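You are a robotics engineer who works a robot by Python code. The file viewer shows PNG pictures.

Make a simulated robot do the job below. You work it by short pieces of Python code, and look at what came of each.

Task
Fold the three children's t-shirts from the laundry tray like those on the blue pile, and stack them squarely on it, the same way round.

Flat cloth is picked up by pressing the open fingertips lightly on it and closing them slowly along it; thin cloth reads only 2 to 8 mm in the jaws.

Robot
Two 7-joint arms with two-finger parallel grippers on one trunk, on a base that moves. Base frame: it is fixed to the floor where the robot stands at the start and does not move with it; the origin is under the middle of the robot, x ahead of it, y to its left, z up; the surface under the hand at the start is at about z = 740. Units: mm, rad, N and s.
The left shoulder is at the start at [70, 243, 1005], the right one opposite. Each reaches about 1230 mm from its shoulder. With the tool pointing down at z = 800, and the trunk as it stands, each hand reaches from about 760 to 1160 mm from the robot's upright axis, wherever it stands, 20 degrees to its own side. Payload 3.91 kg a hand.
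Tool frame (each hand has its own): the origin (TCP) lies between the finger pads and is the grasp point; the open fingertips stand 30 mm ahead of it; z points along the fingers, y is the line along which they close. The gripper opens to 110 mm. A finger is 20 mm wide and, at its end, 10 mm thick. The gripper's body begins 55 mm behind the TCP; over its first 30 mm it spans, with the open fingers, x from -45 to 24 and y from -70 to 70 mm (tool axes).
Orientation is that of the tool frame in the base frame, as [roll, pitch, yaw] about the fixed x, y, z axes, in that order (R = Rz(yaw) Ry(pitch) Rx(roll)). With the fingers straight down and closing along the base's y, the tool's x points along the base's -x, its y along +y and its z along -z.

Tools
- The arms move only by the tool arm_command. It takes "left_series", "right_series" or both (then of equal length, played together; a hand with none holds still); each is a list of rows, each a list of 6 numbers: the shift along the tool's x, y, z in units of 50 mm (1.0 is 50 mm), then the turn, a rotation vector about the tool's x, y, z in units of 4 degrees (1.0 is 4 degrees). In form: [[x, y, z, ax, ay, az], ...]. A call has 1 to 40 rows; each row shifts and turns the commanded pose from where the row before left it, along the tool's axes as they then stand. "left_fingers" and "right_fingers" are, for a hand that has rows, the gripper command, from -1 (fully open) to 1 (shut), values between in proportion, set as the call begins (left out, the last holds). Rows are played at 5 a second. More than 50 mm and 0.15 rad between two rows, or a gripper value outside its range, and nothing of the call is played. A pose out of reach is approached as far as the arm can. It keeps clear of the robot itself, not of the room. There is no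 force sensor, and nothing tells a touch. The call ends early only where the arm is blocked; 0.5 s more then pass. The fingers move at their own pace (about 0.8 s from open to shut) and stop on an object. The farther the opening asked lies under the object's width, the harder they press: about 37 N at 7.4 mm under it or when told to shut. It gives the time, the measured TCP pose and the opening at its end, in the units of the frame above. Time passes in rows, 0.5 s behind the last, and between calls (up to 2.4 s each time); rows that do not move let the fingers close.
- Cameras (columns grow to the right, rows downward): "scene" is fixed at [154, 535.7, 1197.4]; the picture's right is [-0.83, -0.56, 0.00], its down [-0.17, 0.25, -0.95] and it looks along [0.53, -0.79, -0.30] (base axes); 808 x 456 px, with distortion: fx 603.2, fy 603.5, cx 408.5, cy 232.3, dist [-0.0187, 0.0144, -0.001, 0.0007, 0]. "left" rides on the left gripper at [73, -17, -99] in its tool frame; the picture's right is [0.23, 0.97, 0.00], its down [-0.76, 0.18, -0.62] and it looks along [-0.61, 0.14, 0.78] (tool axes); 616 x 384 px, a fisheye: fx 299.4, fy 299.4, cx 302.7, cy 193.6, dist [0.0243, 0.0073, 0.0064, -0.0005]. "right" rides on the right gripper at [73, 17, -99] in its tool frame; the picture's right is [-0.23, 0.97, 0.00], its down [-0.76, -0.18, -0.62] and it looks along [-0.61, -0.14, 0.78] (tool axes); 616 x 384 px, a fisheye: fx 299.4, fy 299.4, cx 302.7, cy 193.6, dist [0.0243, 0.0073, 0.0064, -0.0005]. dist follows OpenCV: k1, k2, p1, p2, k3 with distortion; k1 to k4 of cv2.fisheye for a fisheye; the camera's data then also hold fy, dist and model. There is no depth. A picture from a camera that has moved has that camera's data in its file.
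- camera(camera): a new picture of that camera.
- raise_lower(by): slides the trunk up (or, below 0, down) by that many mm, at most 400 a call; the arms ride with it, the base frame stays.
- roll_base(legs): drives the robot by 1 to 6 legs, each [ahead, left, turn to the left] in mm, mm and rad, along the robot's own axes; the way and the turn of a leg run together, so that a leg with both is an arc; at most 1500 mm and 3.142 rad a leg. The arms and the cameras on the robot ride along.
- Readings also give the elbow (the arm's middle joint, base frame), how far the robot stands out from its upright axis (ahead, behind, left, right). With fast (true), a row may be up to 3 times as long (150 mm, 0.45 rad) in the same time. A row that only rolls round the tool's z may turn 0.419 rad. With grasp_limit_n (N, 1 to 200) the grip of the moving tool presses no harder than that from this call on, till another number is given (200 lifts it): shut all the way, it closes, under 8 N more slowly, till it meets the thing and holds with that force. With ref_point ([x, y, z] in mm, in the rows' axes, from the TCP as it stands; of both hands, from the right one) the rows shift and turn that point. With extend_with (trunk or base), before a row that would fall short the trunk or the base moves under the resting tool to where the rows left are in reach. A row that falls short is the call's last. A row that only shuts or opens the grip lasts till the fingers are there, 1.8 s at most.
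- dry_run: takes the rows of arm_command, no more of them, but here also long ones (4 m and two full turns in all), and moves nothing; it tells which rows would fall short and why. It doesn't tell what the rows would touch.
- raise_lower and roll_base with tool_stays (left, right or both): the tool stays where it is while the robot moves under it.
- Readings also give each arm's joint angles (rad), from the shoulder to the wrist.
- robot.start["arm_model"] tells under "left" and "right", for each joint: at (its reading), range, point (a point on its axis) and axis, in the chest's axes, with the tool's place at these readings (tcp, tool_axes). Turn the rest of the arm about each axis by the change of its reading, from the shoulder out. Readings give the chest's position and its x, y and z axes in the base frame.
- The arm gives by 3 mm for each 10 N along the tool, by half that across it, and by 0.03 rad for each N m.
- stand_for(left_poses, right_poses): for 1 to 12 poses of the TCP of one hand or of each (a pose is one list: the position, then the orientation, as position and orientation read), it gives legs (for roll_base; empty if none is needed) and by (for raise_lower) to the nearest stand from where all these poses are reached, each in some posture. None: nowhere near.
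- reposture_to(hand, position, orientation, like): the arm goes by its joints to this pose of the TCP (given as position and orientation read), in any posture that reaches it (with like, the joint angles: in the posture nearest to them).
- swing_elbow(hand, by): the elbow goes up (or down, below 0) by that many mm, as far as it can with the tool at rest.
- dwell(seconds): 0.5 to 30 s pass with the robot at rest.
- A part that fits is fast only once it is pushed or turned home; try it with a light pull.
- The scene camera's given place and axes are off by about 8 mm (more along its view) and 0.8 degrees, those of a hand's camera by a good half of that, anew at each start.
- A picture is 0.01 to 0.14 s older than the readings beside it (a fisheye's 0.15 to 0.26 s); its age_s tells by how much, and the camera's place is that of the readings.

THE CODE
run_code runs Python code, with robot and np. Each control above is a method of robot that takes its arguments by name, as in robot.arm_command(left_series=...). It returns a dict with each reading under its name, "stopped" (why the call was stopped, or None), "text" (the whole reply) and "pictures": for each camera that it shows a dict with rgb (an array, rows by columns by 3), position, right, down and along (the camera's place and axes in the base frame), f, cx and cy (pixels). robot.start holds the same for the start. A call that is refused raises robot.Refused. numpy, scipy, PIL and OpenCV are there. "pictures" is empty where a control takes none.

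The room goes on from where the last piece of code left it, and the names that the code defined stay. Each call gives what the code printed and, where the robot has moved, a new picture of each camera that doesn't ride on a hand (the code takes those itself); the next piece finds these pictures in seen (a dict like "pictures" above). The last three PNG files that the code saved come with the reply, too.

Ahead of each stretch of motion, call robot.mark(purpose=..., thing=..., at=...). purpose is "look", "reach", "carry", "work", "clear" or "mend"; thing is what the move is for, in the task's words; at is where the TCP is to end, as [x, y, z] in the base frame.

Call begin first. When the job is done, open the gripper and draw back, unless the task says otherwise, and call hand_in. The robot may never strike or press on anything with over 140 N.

Request:
begin()

```text
The code runs in /workdir/runs/start0.
t: 0.0
left_position: [615.1, 183.0, 1072.8]
left_orientation: [3.14, -0.001, 3.141]
left_opening: 110.1
left_joint angles: [1.63, 0.805, -1.082, 2.063, -1.269, 2.011, -1.805]
left_elbow: [466.3, 609.1, 1046.1]
right_position: [716.9, -395.8, 1018.1]
right_orientation: [-3.142, -0.003, -3.141]
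right_opening: 110.1
right_joint angles: [1.484, 1.045, -1.042, 1.85, -1.492, 2.012, -2.334]
right_elbow: [370.8, -694.2, 996.3]
trunk travel left (down, up): [-450.0, 490.0]
robot x, y, heading: [-1.6, -0.1, 0.0]
stands out: [783.0, 270.0, 701.0, 791.0]
chest position: [9.8, 0.1, 1003.7]
chest axes: [[1.0, 0.0, -0.009], [0.0, 1.0, 0.0011], [0.009, -0.0011, 1.0]]
at 0 s; pictures: scene
```

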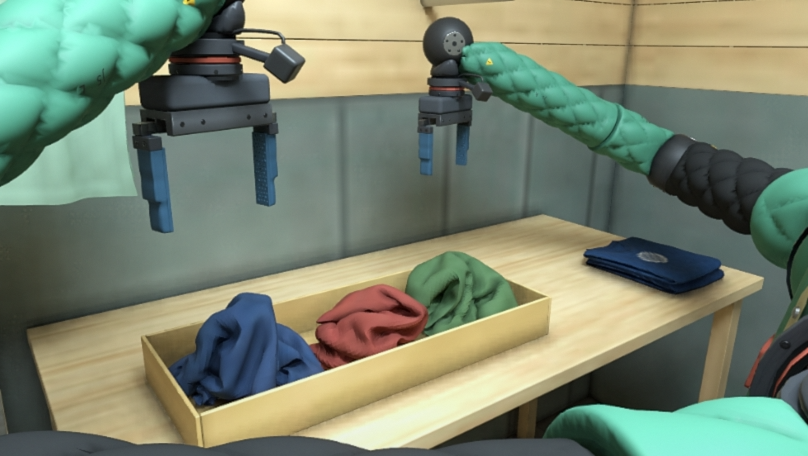

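```python
from PIL import Image
import json
print(robot.start.keys())
for k,v in robot.start.items():
    if k not in('pictures',): print(k, v)
P={}
for c in ['scene','left','right']:
    r=robot.camera(camera=c)
    p=r['pictures'][c]; P[c]=p
    print({k:v for k,v in p.items() if k!='rgb'})
    im=Image.fromarray(p['rgb']); im=im.resize((im.width*2,im.height*2),Image.LANCZOS); im.save(f'{c}.png')
```

```text
dict_keys(['stopped', 'text', 't', 'left_position', 'left_orientation', 'left_opening', 'left_joint angles', 'left_elbow', 'right_position', 'right_orientation', 'right_opening', 'right_joint angles', 'right_elbow', 'trunk travel left (down, up)', 'robot x, y, heading', 'stands out', 'chest position', 'chest axes', 'pictures', 'arm_model'])
stopped None
text t: 0.0
left_position: [615.1, 183.0, 1072.8]
left_orientation: [3.14, -0.001, 3.141]
left_opening: 110.1
left_joint angles: [1.63, 0.805, -1.082, 2.063, -1.269, 2.011, -1.805]
left_elbow: [466.3, 609.1, 1046.1]
right_position: [716.9, -395.8, 1018.1]
right_orientation: [-3.142, -0.003, -3.141]
right_opening: 110.1
right_joint angles: [1.484, 1.045, -1.042, 1.85, -1.492, 2.012, -2.334]
right_elbow: [370.8, -694.2, 996.3]
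trunk travel left (down, up): [-450.0, 490.0]
robot x, y, heading: [-1.6, -0.1, 0.0]
stands out: [783.0, 270.0, 701.0, 791.0]
chest position: [9.8, 0.1, 1003.7]
chest axes: [[1.0, 0.0, -0.009], [0.0, 1.0, 0.0011], [0.009, -0.0011, 1.0]]
t 0.0
left_position [615.1, 183.0, 1072.8]
left_orientation [3.14, -0.001, 3.141]
left_opening 110.1
left_joint angles [1.63, 0.805, -1.082, 2.063, -1.269, 2.011, -1.805]
left_elbow [466.3, 609.1, 1046.1]
right_position [716.9, -395.8, 1018.1]
right_orientation [-3.142, -0.003, -3.141]
right_opening 110.1
right_joint angles [1.484, 1.045, -1.042, 1.85, -1.492, 2.012, -2.334]
right_elbow [370.8, -694.2, 996.3]
trunk travel left (down, up) [-450.0, 490.0]
robot x, y, heading [-1.6, -0.1, 0.0]
stands out [783.0, 270.0, 701.0, 791.0]
chest position [9.8, 0.1, 1003.7]
chest axes [[1.0, 0.0, -0.009], [0.0, 1.0, 0.0011], [0.009, -0.0011, 1.0]]
arm_model {'left': {'at': [1.63101, 0.80495, -1.08141, 2.06333, -1.26816, 2.01062, -1.80519], 'range': [[-1.15192, 2.96706], [-0.40143, 2.56563], [-2.56563, 2.56563], [0.03491, 2.51327], [-2.86234, 2.86234], [-2.00713, 2.00713], [-3.00197, 3.00197]], 'point': [[61.0, 157.0, 1.1], [61.0, 243.6, 1.0], [173.1, 360.6, 8.7], [457.3, 610.8, 45.5], [523.0, 483.2, 124.8], [592.1, 184.6, 270.9], [593.0, 184.6, 215.9]], 'axis': [[0.0, -1.0, 0.0011], [-0.0691, 0.0011, 0.9976], [-0.6915, -0.7208, -0.0471], [0.399, -0.3268, -0.8567], [-0.2036, 0.8794, -0.4303], [0.9723, 0.233, 0.0162], [-0.0169, 0.0011, 0.9999]], 'slides': [False, False, False, False, False, False, False], 'tcp': [595.3, 184.4, 80.9], 'tool_axes': [[-0.9999, -0.0007, -0.0169], [-0.0007, 1.0, -0.0011], [0.0169, -0.0011, -0.9999]]}, 'right': {'at': [1.48266, 1.0451, -1.04266, 1.84918, -1.49173, 2.01202, -2.33298], 'range': [[-1.15192, 2.96706], [-0.40143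, 2.56563], [-2.56563, 2.56563], [0.03491, 2.51327], [-2.86234, 2.86234], [-2.00713, 2.00713], [-3.00197, 3.00197]], 'point': [[61.0, -154.7, 1.5], [61.0, -241.4, 1.6], [142.1, -381.7, -4.7], [360.6, -693.1, -2.9], [485.0, -614.9, 69.9], [694.4, -392.6, 218.1], [695.3, -392.7, 163.1]], 'axis': [[0.0, -1.0, 0.0011], [-0.079, -0.0011, -0.9969], [0.5002, -0.865, -0.0387], [-0.3663, -0.2519, 0.8958], [0.6169, 0.655, 0.4364], [-0.7234, 0.6903, -0.0135], [0.017, -0.0017, -0.9999]], 'slides': [False, False, False, False, False, False, False], 'tcp': [697.6, -392.9, 28.1], 'tool_axes': [[-0.9999, -0.0003, -0.017], [-0.0003, 1.0, -0.0017], [0.017, -0.0017, -0.9999]]}}
{'position': array([ 154. ,  535.7, 1197.4]), 'right': array([-0.8311, -0.5561,  0.    ]), 'down': array([-0.1673,  0.2501, -0.9537]), 'along': array([ 0.5303, -0.7926, -0.3009]), 'f': 603.2, 'cx': 408.5, 'cy': 232.3, 'fy': 603.5, 'dist': array([-0.0187,  0.0144, -0.001 ,  0.0007,  0.    ]), 'model': 'radial', 'age_s': 0.046}
{'position': array([ 540.4,  165.2, 1172.5]), 'right': array([-2.274e-01,  9.738e-01,  6.000e-04]), 'down': array([0.7619, 0.1775, 0.623 ]), 'along': array([ 0.6065,  0.1422, -0.7823]), 'f': 299.4, 'cx': 302.7, 'cy': 193.6, 'fy': 299.4, 'dist': array([ 0.0243,  0.0073,  0.0064, -0.0005]), 'model': 'fisheye', 'age_s': 0.212}
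{'position': array([ 641.2, -379.3, 1117. ]), 'right': array([2.263e-01, 9.740e-01, 5.000e-04]), 'down': array([ 0.7622, -0.1774,  0.6225]), 'along': array([ 0.6065, -0.1405, -0.7826]), 'f': 299.4, 'cx': 302.7, 'cy': 193.6, 'fy': 299.4, 'dist': array([ 0.0243,  0.0073,  0.0064, -0.0005]), 'model': 'fisheye', 'age_s': 0.212}
at 0 s; pictures: scene.png, left.png, right.png
```

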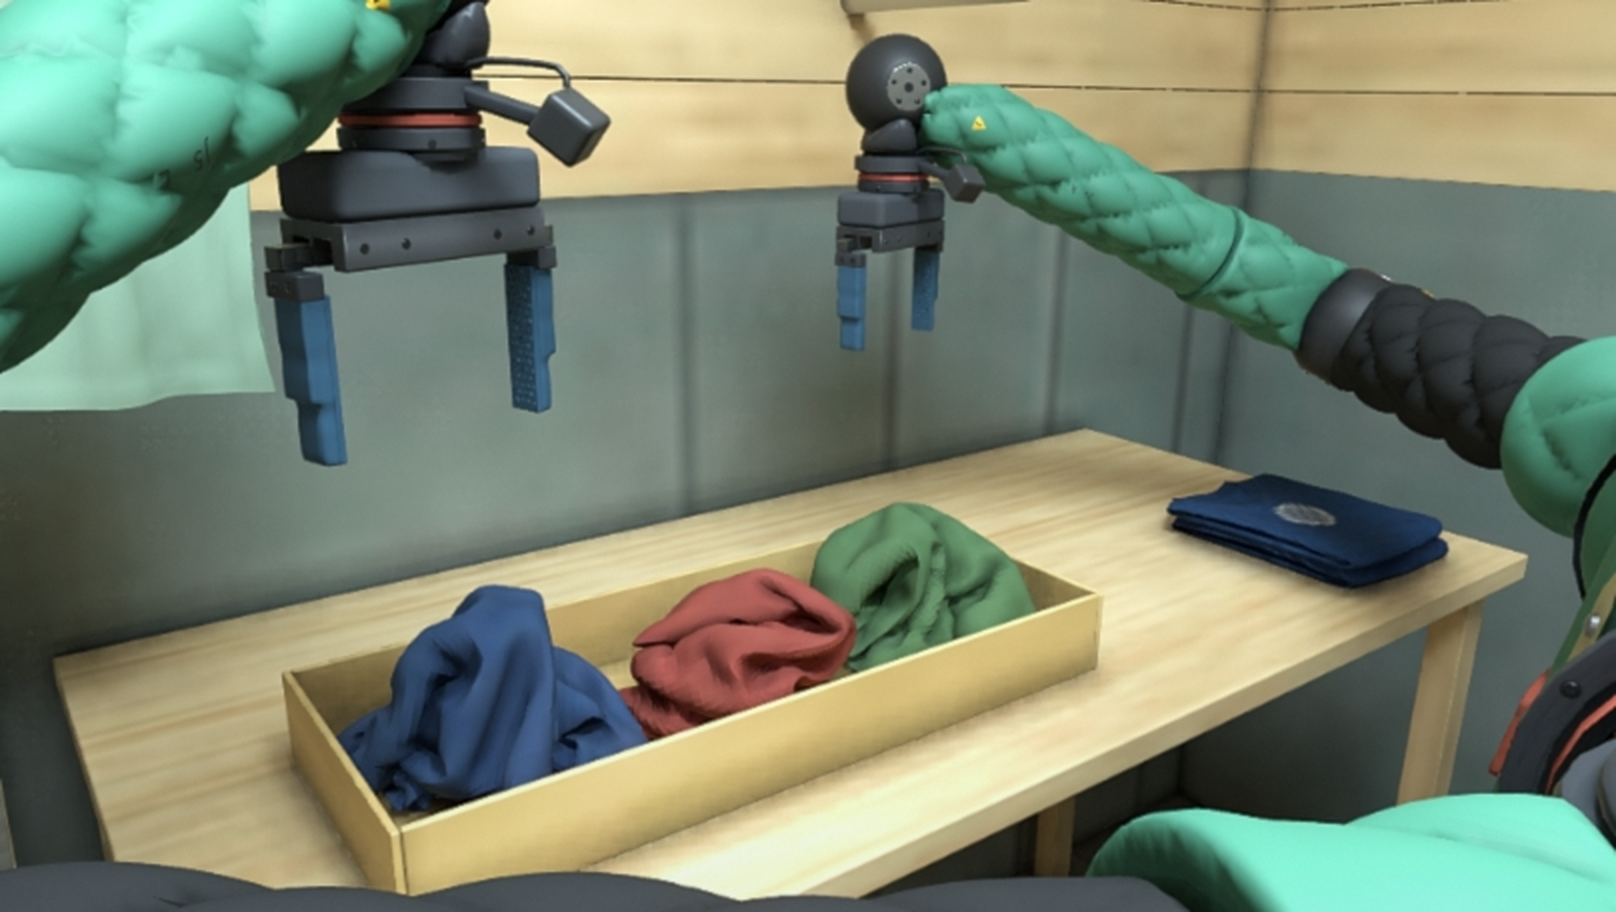

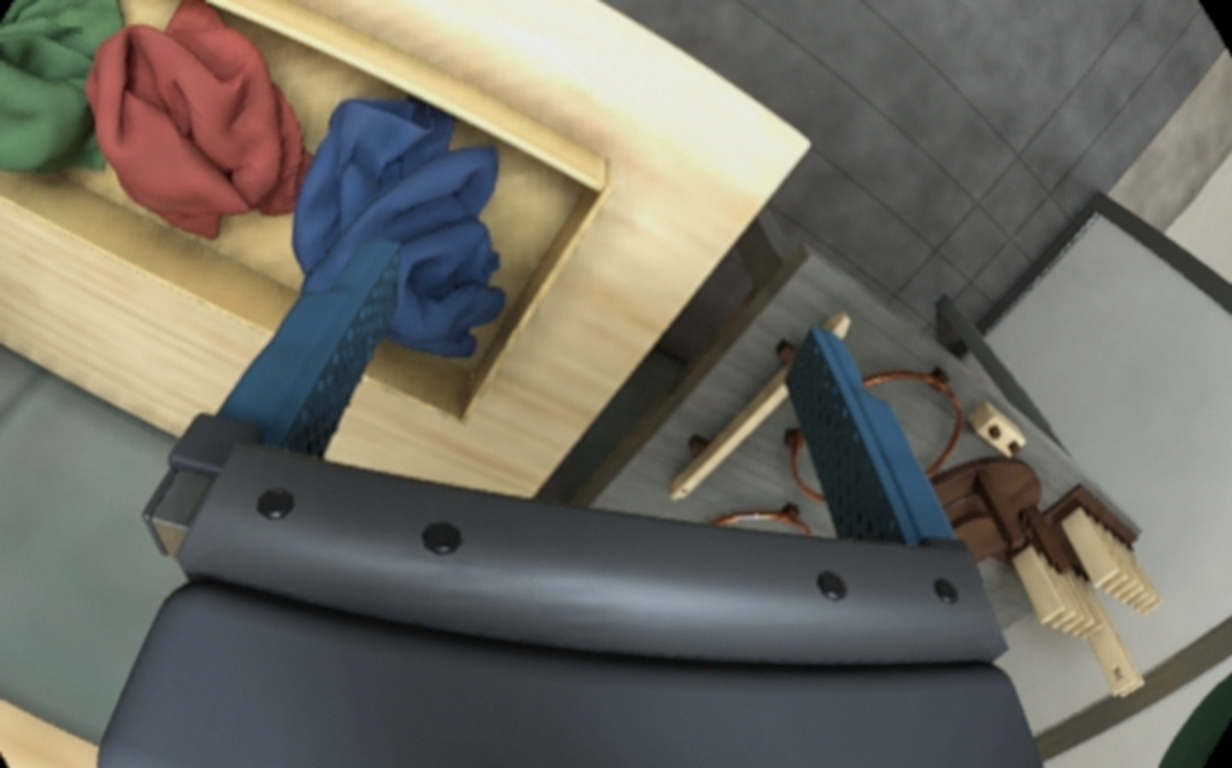

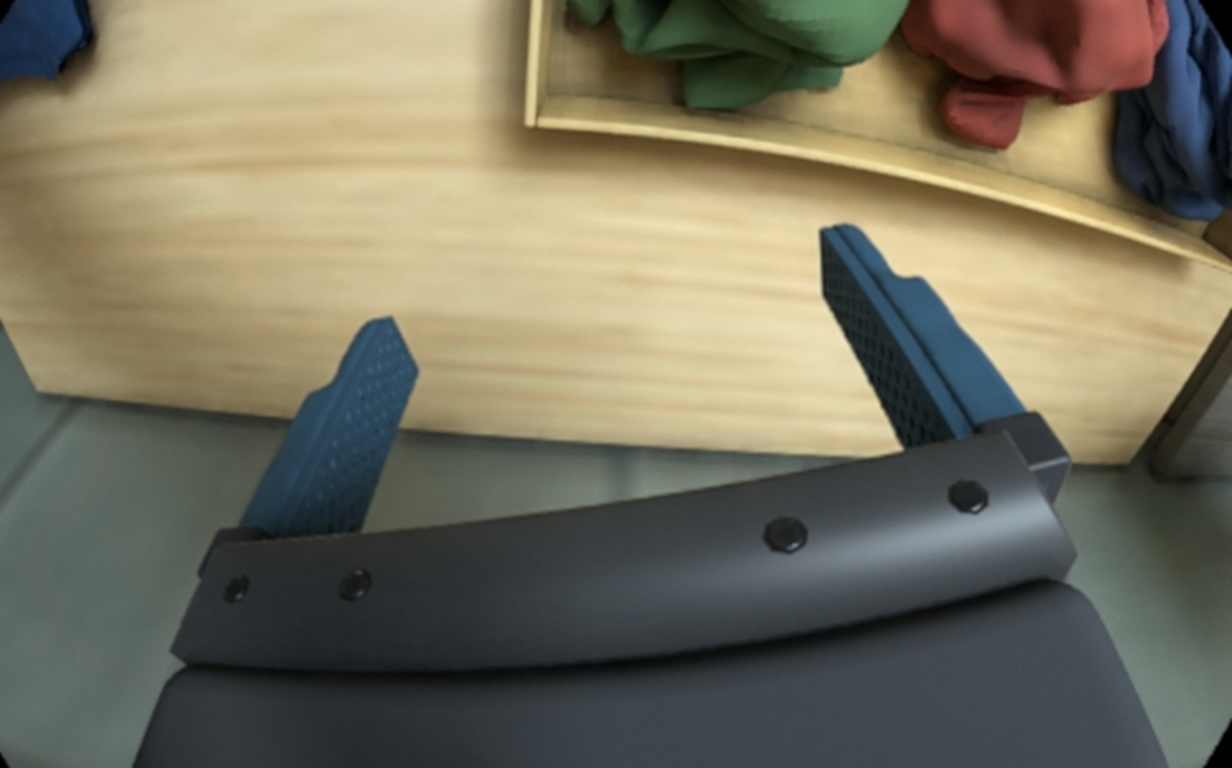

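```python
import cv2
from PIL import ImageDraw
from scipy.spatial.transform import Rotation as Rot
def proj(p,X):
    X=np.asarray(X,float); d=X-p['position']
    x=d@p['right']; y=d@p['down']; z=d@p['along']
    k=p['dist']
    if p['model']=='fisheye':
        r=np.hypot(x,y); th=np.arctan2(r,z)
        td=th*(1+k[0]*th**2+k[1]*th**4+k[2]*th**6+k[3]*th**8)
        s=td/np.maximum(r,1e-9)
        u=p['f']*x*s+p['cx']; v=p['fy']*y*s+p['cy']
        bad=th>1.35
    else:
        zz=np.maximum(z,1e-6); a=x/zz;b=y/zz; r2=a*a+b*b
        rad=1+k[0]*r2+k[1]*r2**2+k[4]*r2**3
        u=p['f']*(a*rad+2*k[2]*a*b+k[3]*(r2+2*a*a))+p['cx']; v=p['fy']*(b*rad+k[2]*(r2+2*b*b)+2*k[3]*a*b)+p['cy']
        bad=(z<=1)|(r2>1.2)
    u=np.where(bad,-1e4,u); v=np.where(bad,-1e4,v)
    return np.stack([u,v],-1)
def ray(p,u,v):
    K=np.array([[p['f'],0,p['cx']],[0,p['fy'],p['cy']],[0,0,1.]])
    if p['model']=='fisheye':
        a=(u-p['cx'])/p['f']; b=(v-p['cy'])/p['fy']; td=np.hypot(a,b); th=td; k=p['dist']
        for _ in range(20): th=td/(1+k[0]*th**2+k[1]*th**4+k[2]*th**6+k[3]*th**8)
        s=np.sin(th)/max(td,1e-9); d=np.array([a*s,b*s,np.cos(th)])
    else:
        a,b=cv2.undistortPoints(np.array([[[u,v]]],float),K,p['dist'])[0,0]; d=np.array([a,b,1.])
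    w=d[0]*p['right']+d[1]*p['down']+d[2]*p['along']
    return w/np.linalg.norm(w)
def hit(p,u,v,z=740):
    w=ray(p,u,v); t=(z-p['position'][2])/w[2]; return p['position']+t*w
def tri(obs):
    A=np.zeros((3,3));b=np.zeros(3)
    for p,u,v in obs:
        w=ray(p,u,v); M=np.eye(3)-np.outer(w,w); A+=M; b+=M@p['position']
    X=np.linalg.solve(A,b)
    return X,[float(np.linalg.norm(np.cross(X-p['position'],ray(p,u,v)))) for p,u,v in obs]
def ortho(p,x0=300,x1=1100,y0=-1100,y1=400,z=740,s=1.0,name=None,grid=100,marks=None):
    # picture: up = +x, left = +y
    W=int((y1-y0)*s);H=int((x1-x0)*s)
    yy=y1-(np.arange(W)+.5)/s; xx=x1-(np.arange(H)+.5)/s
    X=np.stack([np.repeat(xx[:,None],W,1),np.repeat(yy[None],H,0),np.full((H,W),float(z))],-1)
    uv=proj(p,X).astype(np.float32)
    im=cv2.remap(p['rgb'],uv[...,0],uv[...,1],cv2.INTER_CUBIC)
    raw=im.copy()
    if name:
        I=Image.fromarray(im); D=ImageDraw.Draw(I,'RGBA')
        if grid:
            for x in range(int(np.ceil(x0/grid)*grid),int(x1)+1,grid):
                D.line([(0,(x1-x)*s),(W,(x1-x)*s)],fill=(255,255,255,70)); D.text((2,(x1-x)*s+1),str(x),fill=(255,0,255,255))
            for y in range(int(np.ceil(y0/grid)*grid),int(y1)+1,grid):
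                D.line([((y1-y)*s,0),((y1-y)*s,H)],fill=(255,255,255,70)); D.text(((y1-y)*s+2,2),str(y),fill=(255,0,255,255))
        for m in (marks or []):
            u,v=(y1-m[1])*s,(x1-m[0])*s; D.ellipse([u-3,v-3,u+3,v+3],outline=(255,255,0,255))
        I.save(name)
    return raw
for c in P: ortho(P[c],200,1100,-1100,400,name=f'o_{c}.png')
for n,uv in dict(farleft=(54,658),farright=(1085,429),nearright=(1528,555)).items():
    print(n,hit(P['scene'],uv[0]/2,uv[1]/2))
print(tri([(P['scene'],54/2,658/2),(P['right'],1128/2,465/2)]))
print(tri([(P['scene'],1085/2,429/2),(P['right'],37/2,391/2)]))
print(tri([(P['scene'],284/2,674/2),(P['left'],464/2,420/2)]))
print(tri([(P['scene'],402/2,827/2),(P['left'],608/2,160/2)]))
```

```text
farleft [1191.74643262  135.79585302  740.        ]
farright [  741.72328201 -1012.78313012   740.        ]
nearright [ 185.8968115  -816.59373754  740.        ]
(array([1184.70359219,  139.39261268,  746.00654791]), [2.6925253327122647, 2.6925253327124774])
(array([  811.23970885, -1178.1048596 ,   686.69280604]), [7.316953116945273, 7.316953116945319])
(array([873.78007897, 123.8544833 , 813.94450034]), [3.689866274155142, 3.6898662741551203])
(array([647.76512607, 193.96203899, 815.90931211]), [3.339411445667808, 3.3394114456678645])
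at 0 s; pictures: o_scene.png, o_left.png, o_right.png
```

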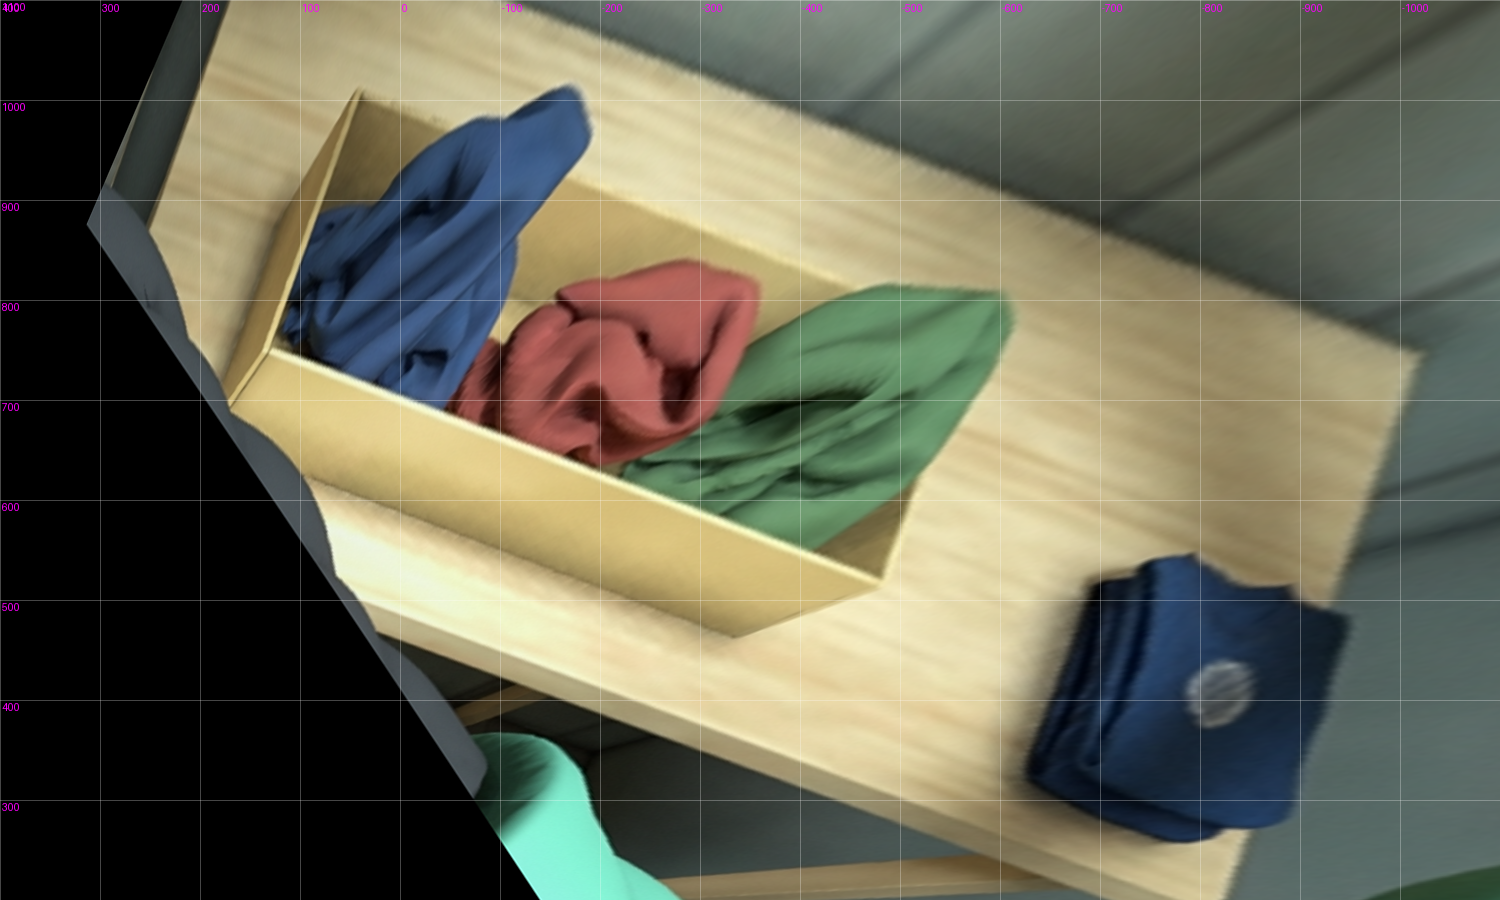

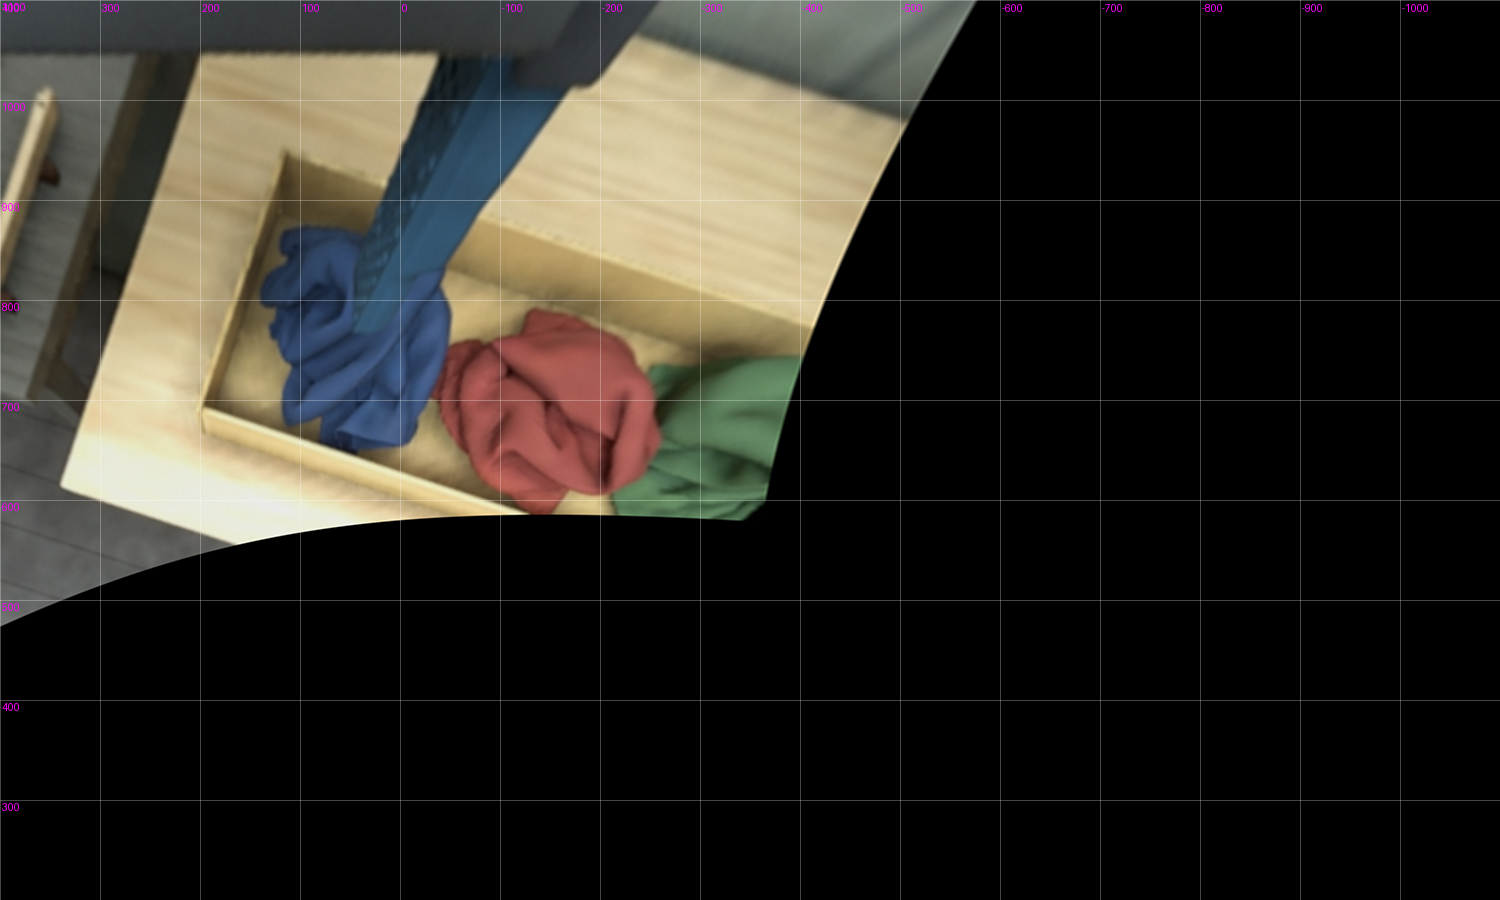

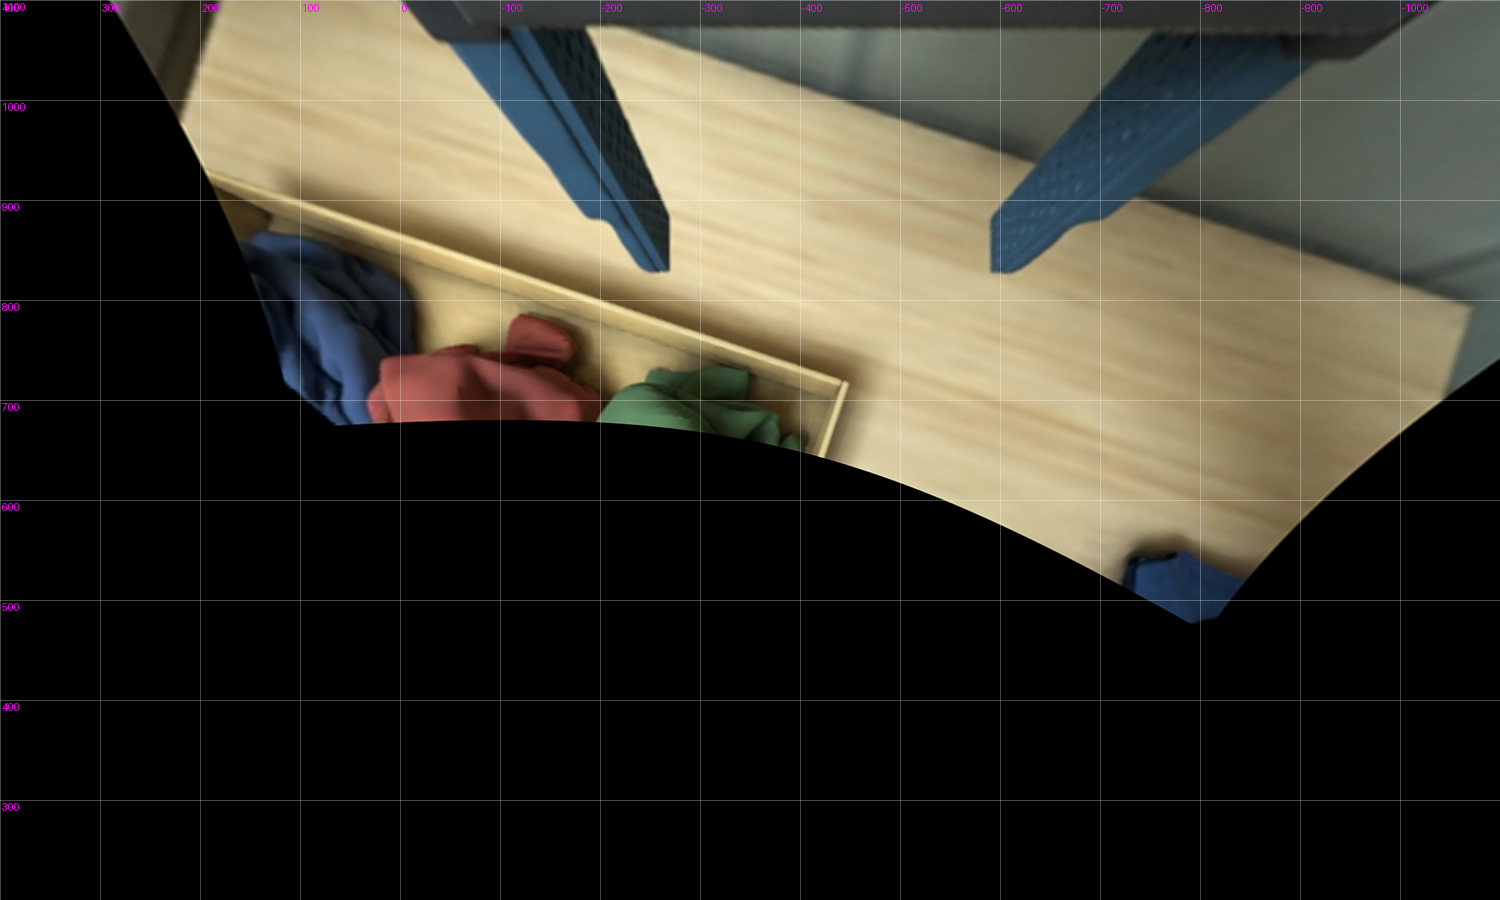

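```python
def crop(p,u0,v0,u1,v1,s,name,gamma=1.0):
    a=p['rgb'][v0:v1,u0:u1].astype(float)/255
    a=(a**gamma*255).astype(np.uint8)
    Image.fromarray(a).resize((int((u1-u0)*s),int((v1-v0)*s)),Image.BICUBIC).save(name)
# average several frames for less grain
def avg(c,n=6):
    ps=[robot.camera(camera=c)['pictures'][c] for _ in range(n)]
    p=dict(ps[-1]); p['rgb']=np.mean([q['rgb'] for q in ps],0).round().astype(np.uint8); return p
S0=avg('scene')
crop(S0,570,220,740,305,8,'a.png',0.55)
crop(S0,130,235,570,420,3.3,'b.png',0.8)
print(robot.camera(camera='scene')['text'])
```

```text
taken
at 0 s; pictures: a.png, b.png
```

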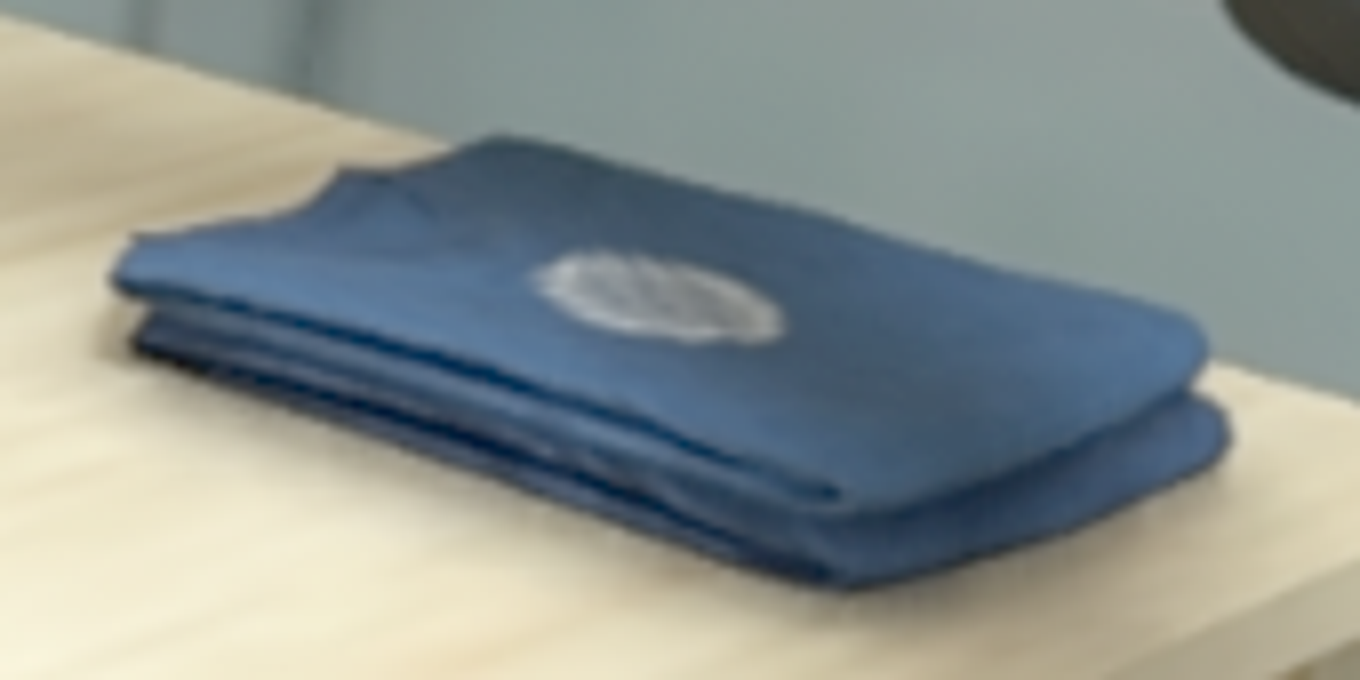

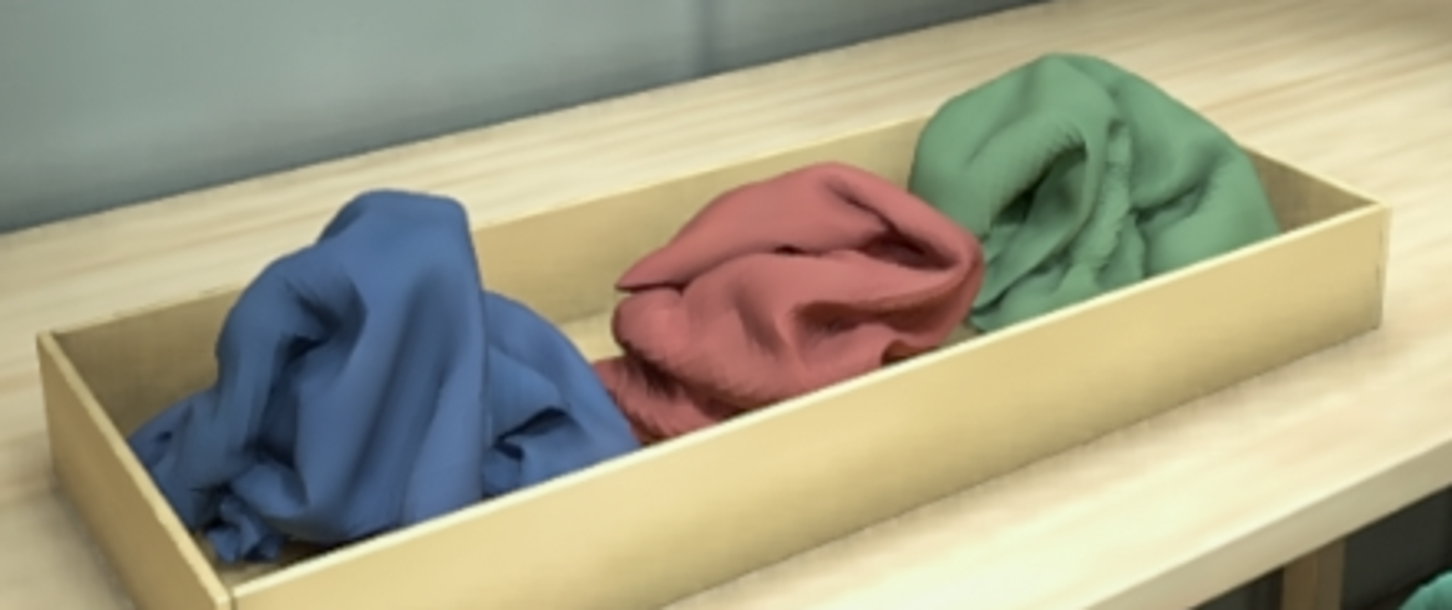

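```python
L0=avg('left'); R0=avg('right')
crop(S0,0,0,404,228,4,'a.png'); crop(S0,404,0,808,228,4,'b.png',0.7); crop(S0,404,228,808,456,4,'c.png',0.6)
```

```text
at 0 s; pictures: a.png, b.png, c.png
```

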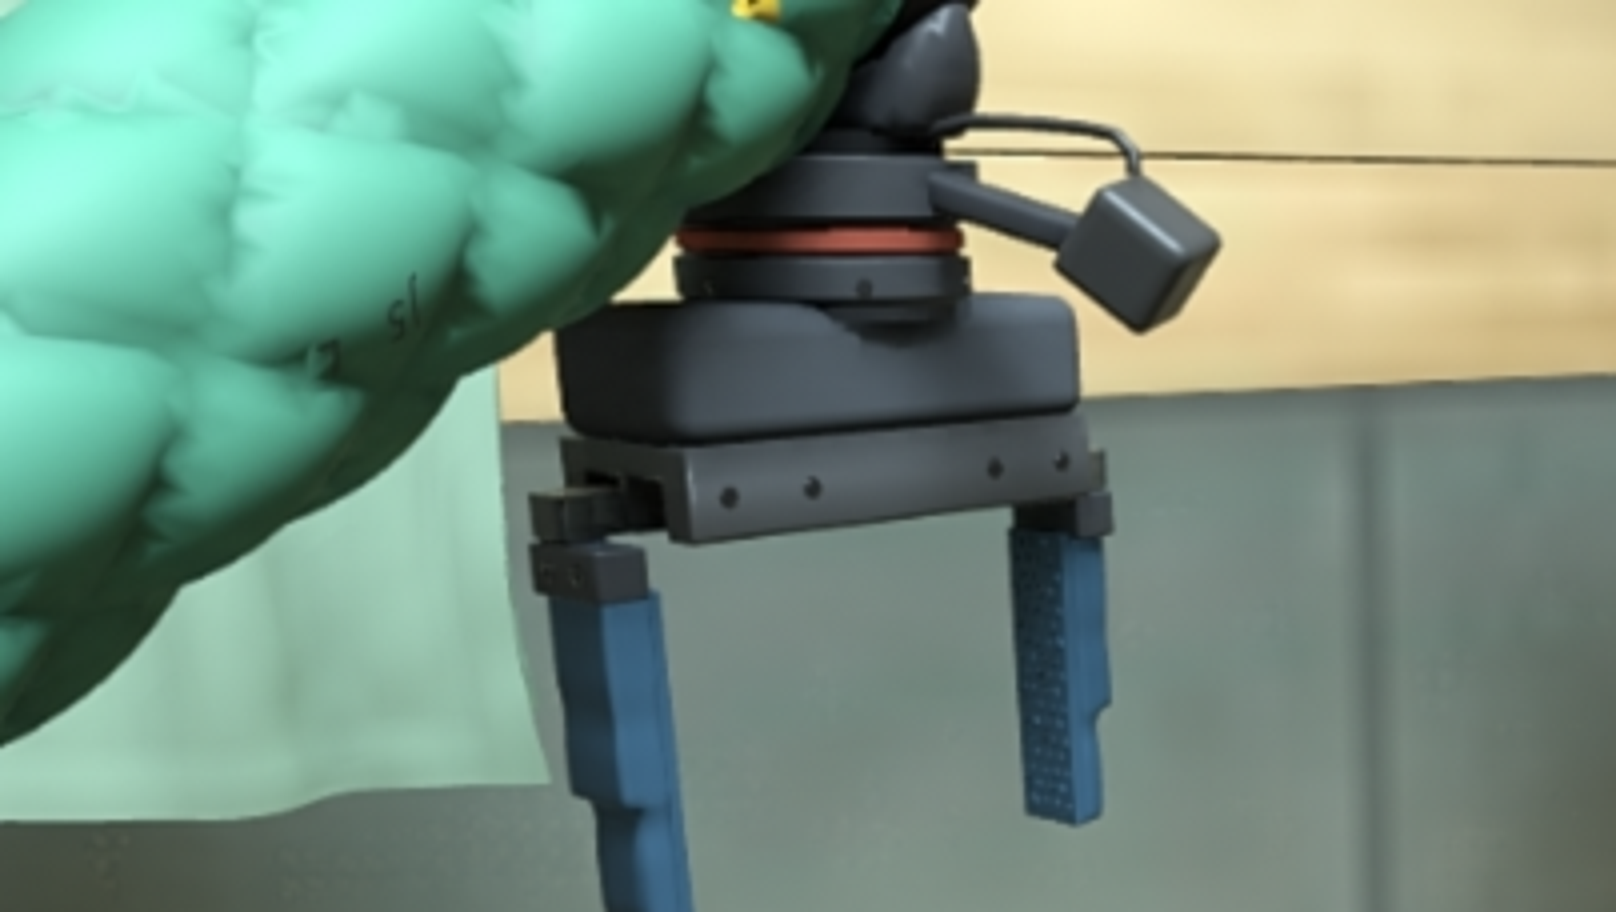

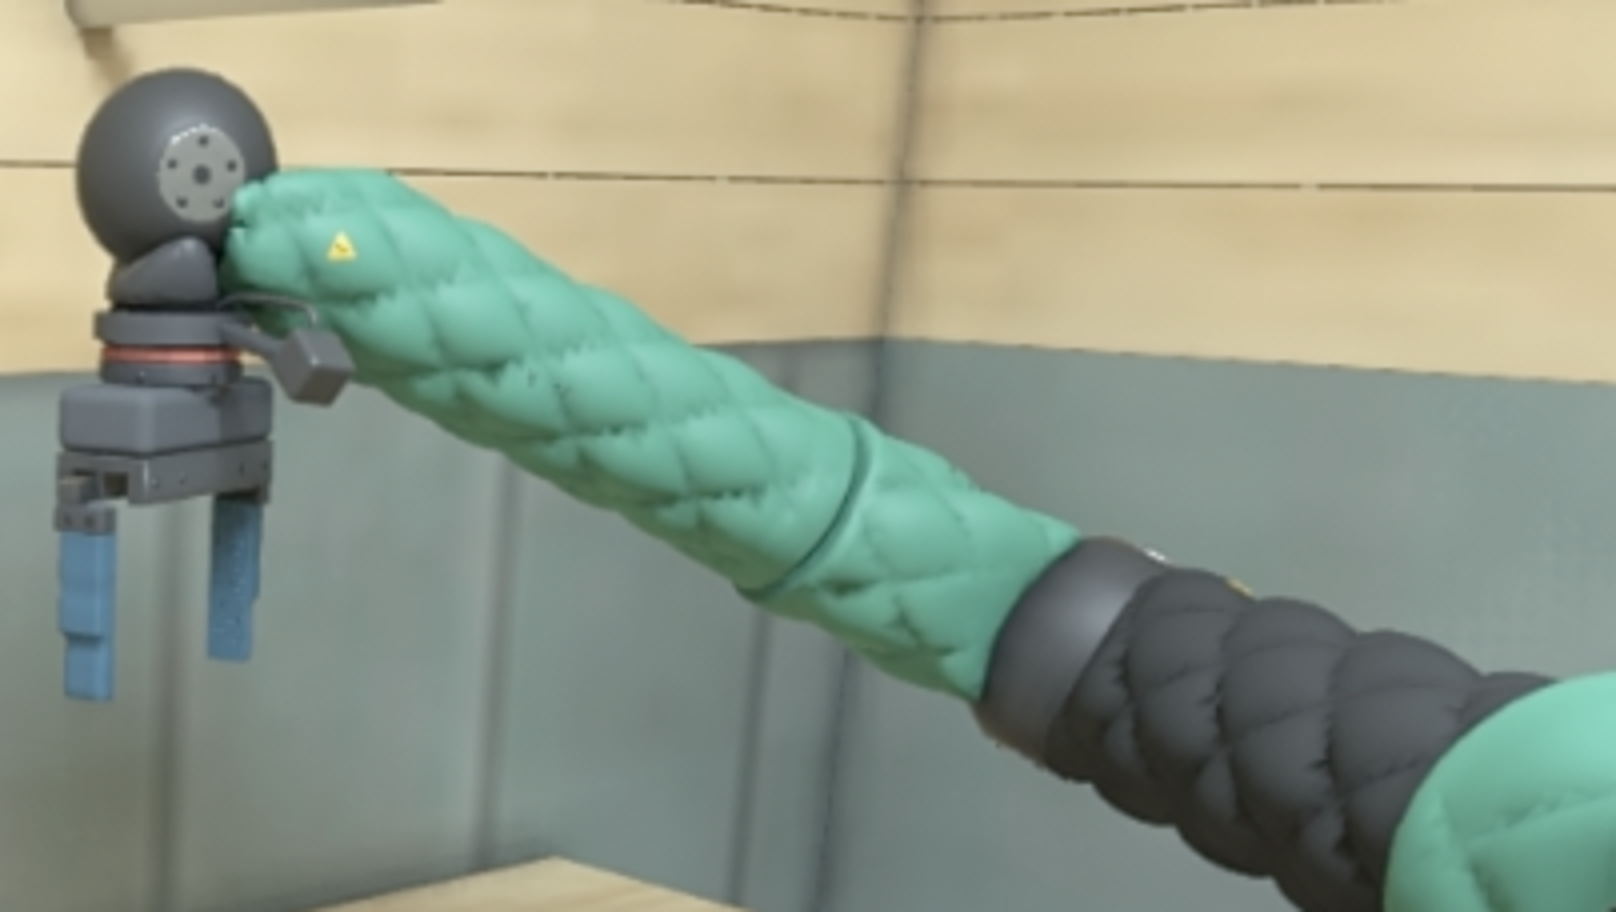

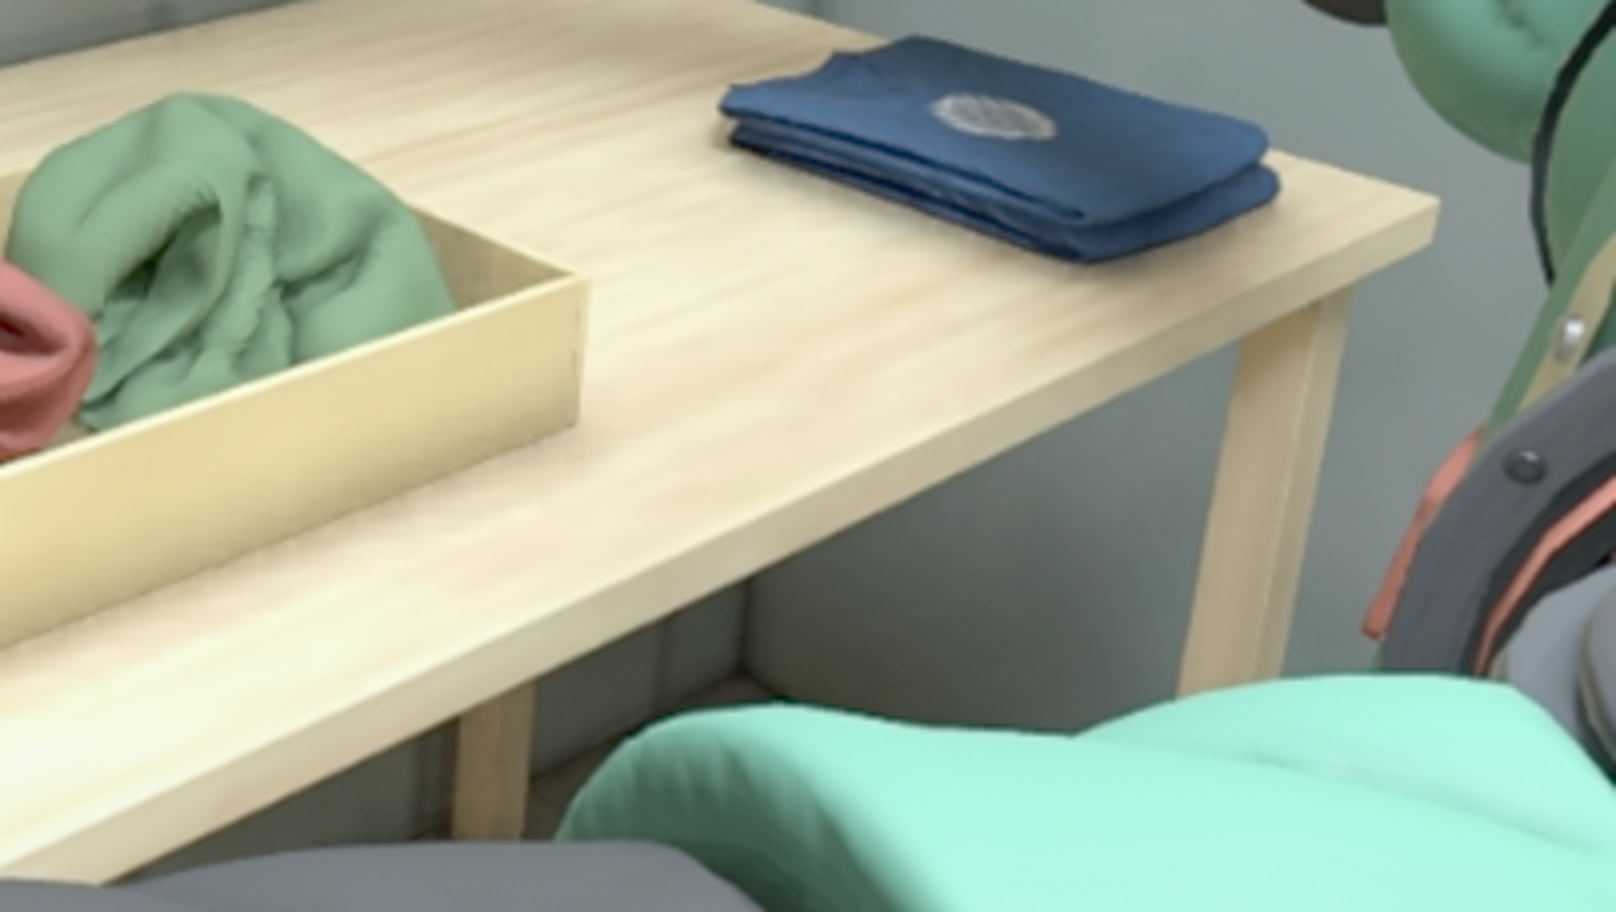

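```python
def show(p,name,s=2.5,gamma=1.0,pts=None,box=None,gridpx=0):
    u0,v0,u1,v1=box or (0,0,p['rgb'].shape[1],p['rgb'].shape[0])
    a=((p['rgb'][v0:v1,u0:u1]/255.)**gamma*255).astype(np.uint8)
    I=Image.fromarray(a).resize((int((u1-u0)*s),int((v1-v0)*s)),Image.BICUBIC); D=ImageDraw.Draw(I,'RGBA')
    if gridpx:
        for u in range((u0//gridpx+1)*gridpx,u1,gridpx):
            U=(u+.5-u0)*s; D.line([(U,0),(U,8)],fill=(255,0,255,255)); D.text((U+2,8),str(u),fill=(255,0,255,255))
        for v in range((v0//gridpx+1)*gridpx,v1,gridpx):
            V=(v+.5-v0)*s; D.line([(0,V),(8,V)],fill=(255,0,255,255)); D.text((10,V-4),str(v),fill=(255,0,255,255))
    if pts is not None:
        for q in proj(p,np.array(pts,float).reshape(-1,3)):
            U,V=(q[0]+.5-u0)*s,(q[1]+.5-v0)*s; D.ellipse([U-2.5,V-2.5,U+2.5,V+2.5],fill=(255,0,0,255))
    I.save(name)
def poseR(o): return Rot.from_euler('xyz',o).as_matrix()
def tips(pos,ori,op):
    R=poseR(ori); out=[]
    for sy in(1,-1):
        for sx in(1,-1):
            for t in (0,10):
                out.append(np.array(pos)+R@np.array([10*sx,sy*(op/2+t),30]))
    return out
st=robot.start
tl=tips(st['left_position'],st['left_orientation'],110);tr=tips(st['right_position'],st['right_orientation'],110)
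show(L0,'a.png',pts=tl); show(R0,'b.png',pts=tr); show(S0,'c.png',s=4,pts=tl+tr,box=(120,100,520,250))
```

```text
at 0 s; pictures: a.png, b.png, c.png
```

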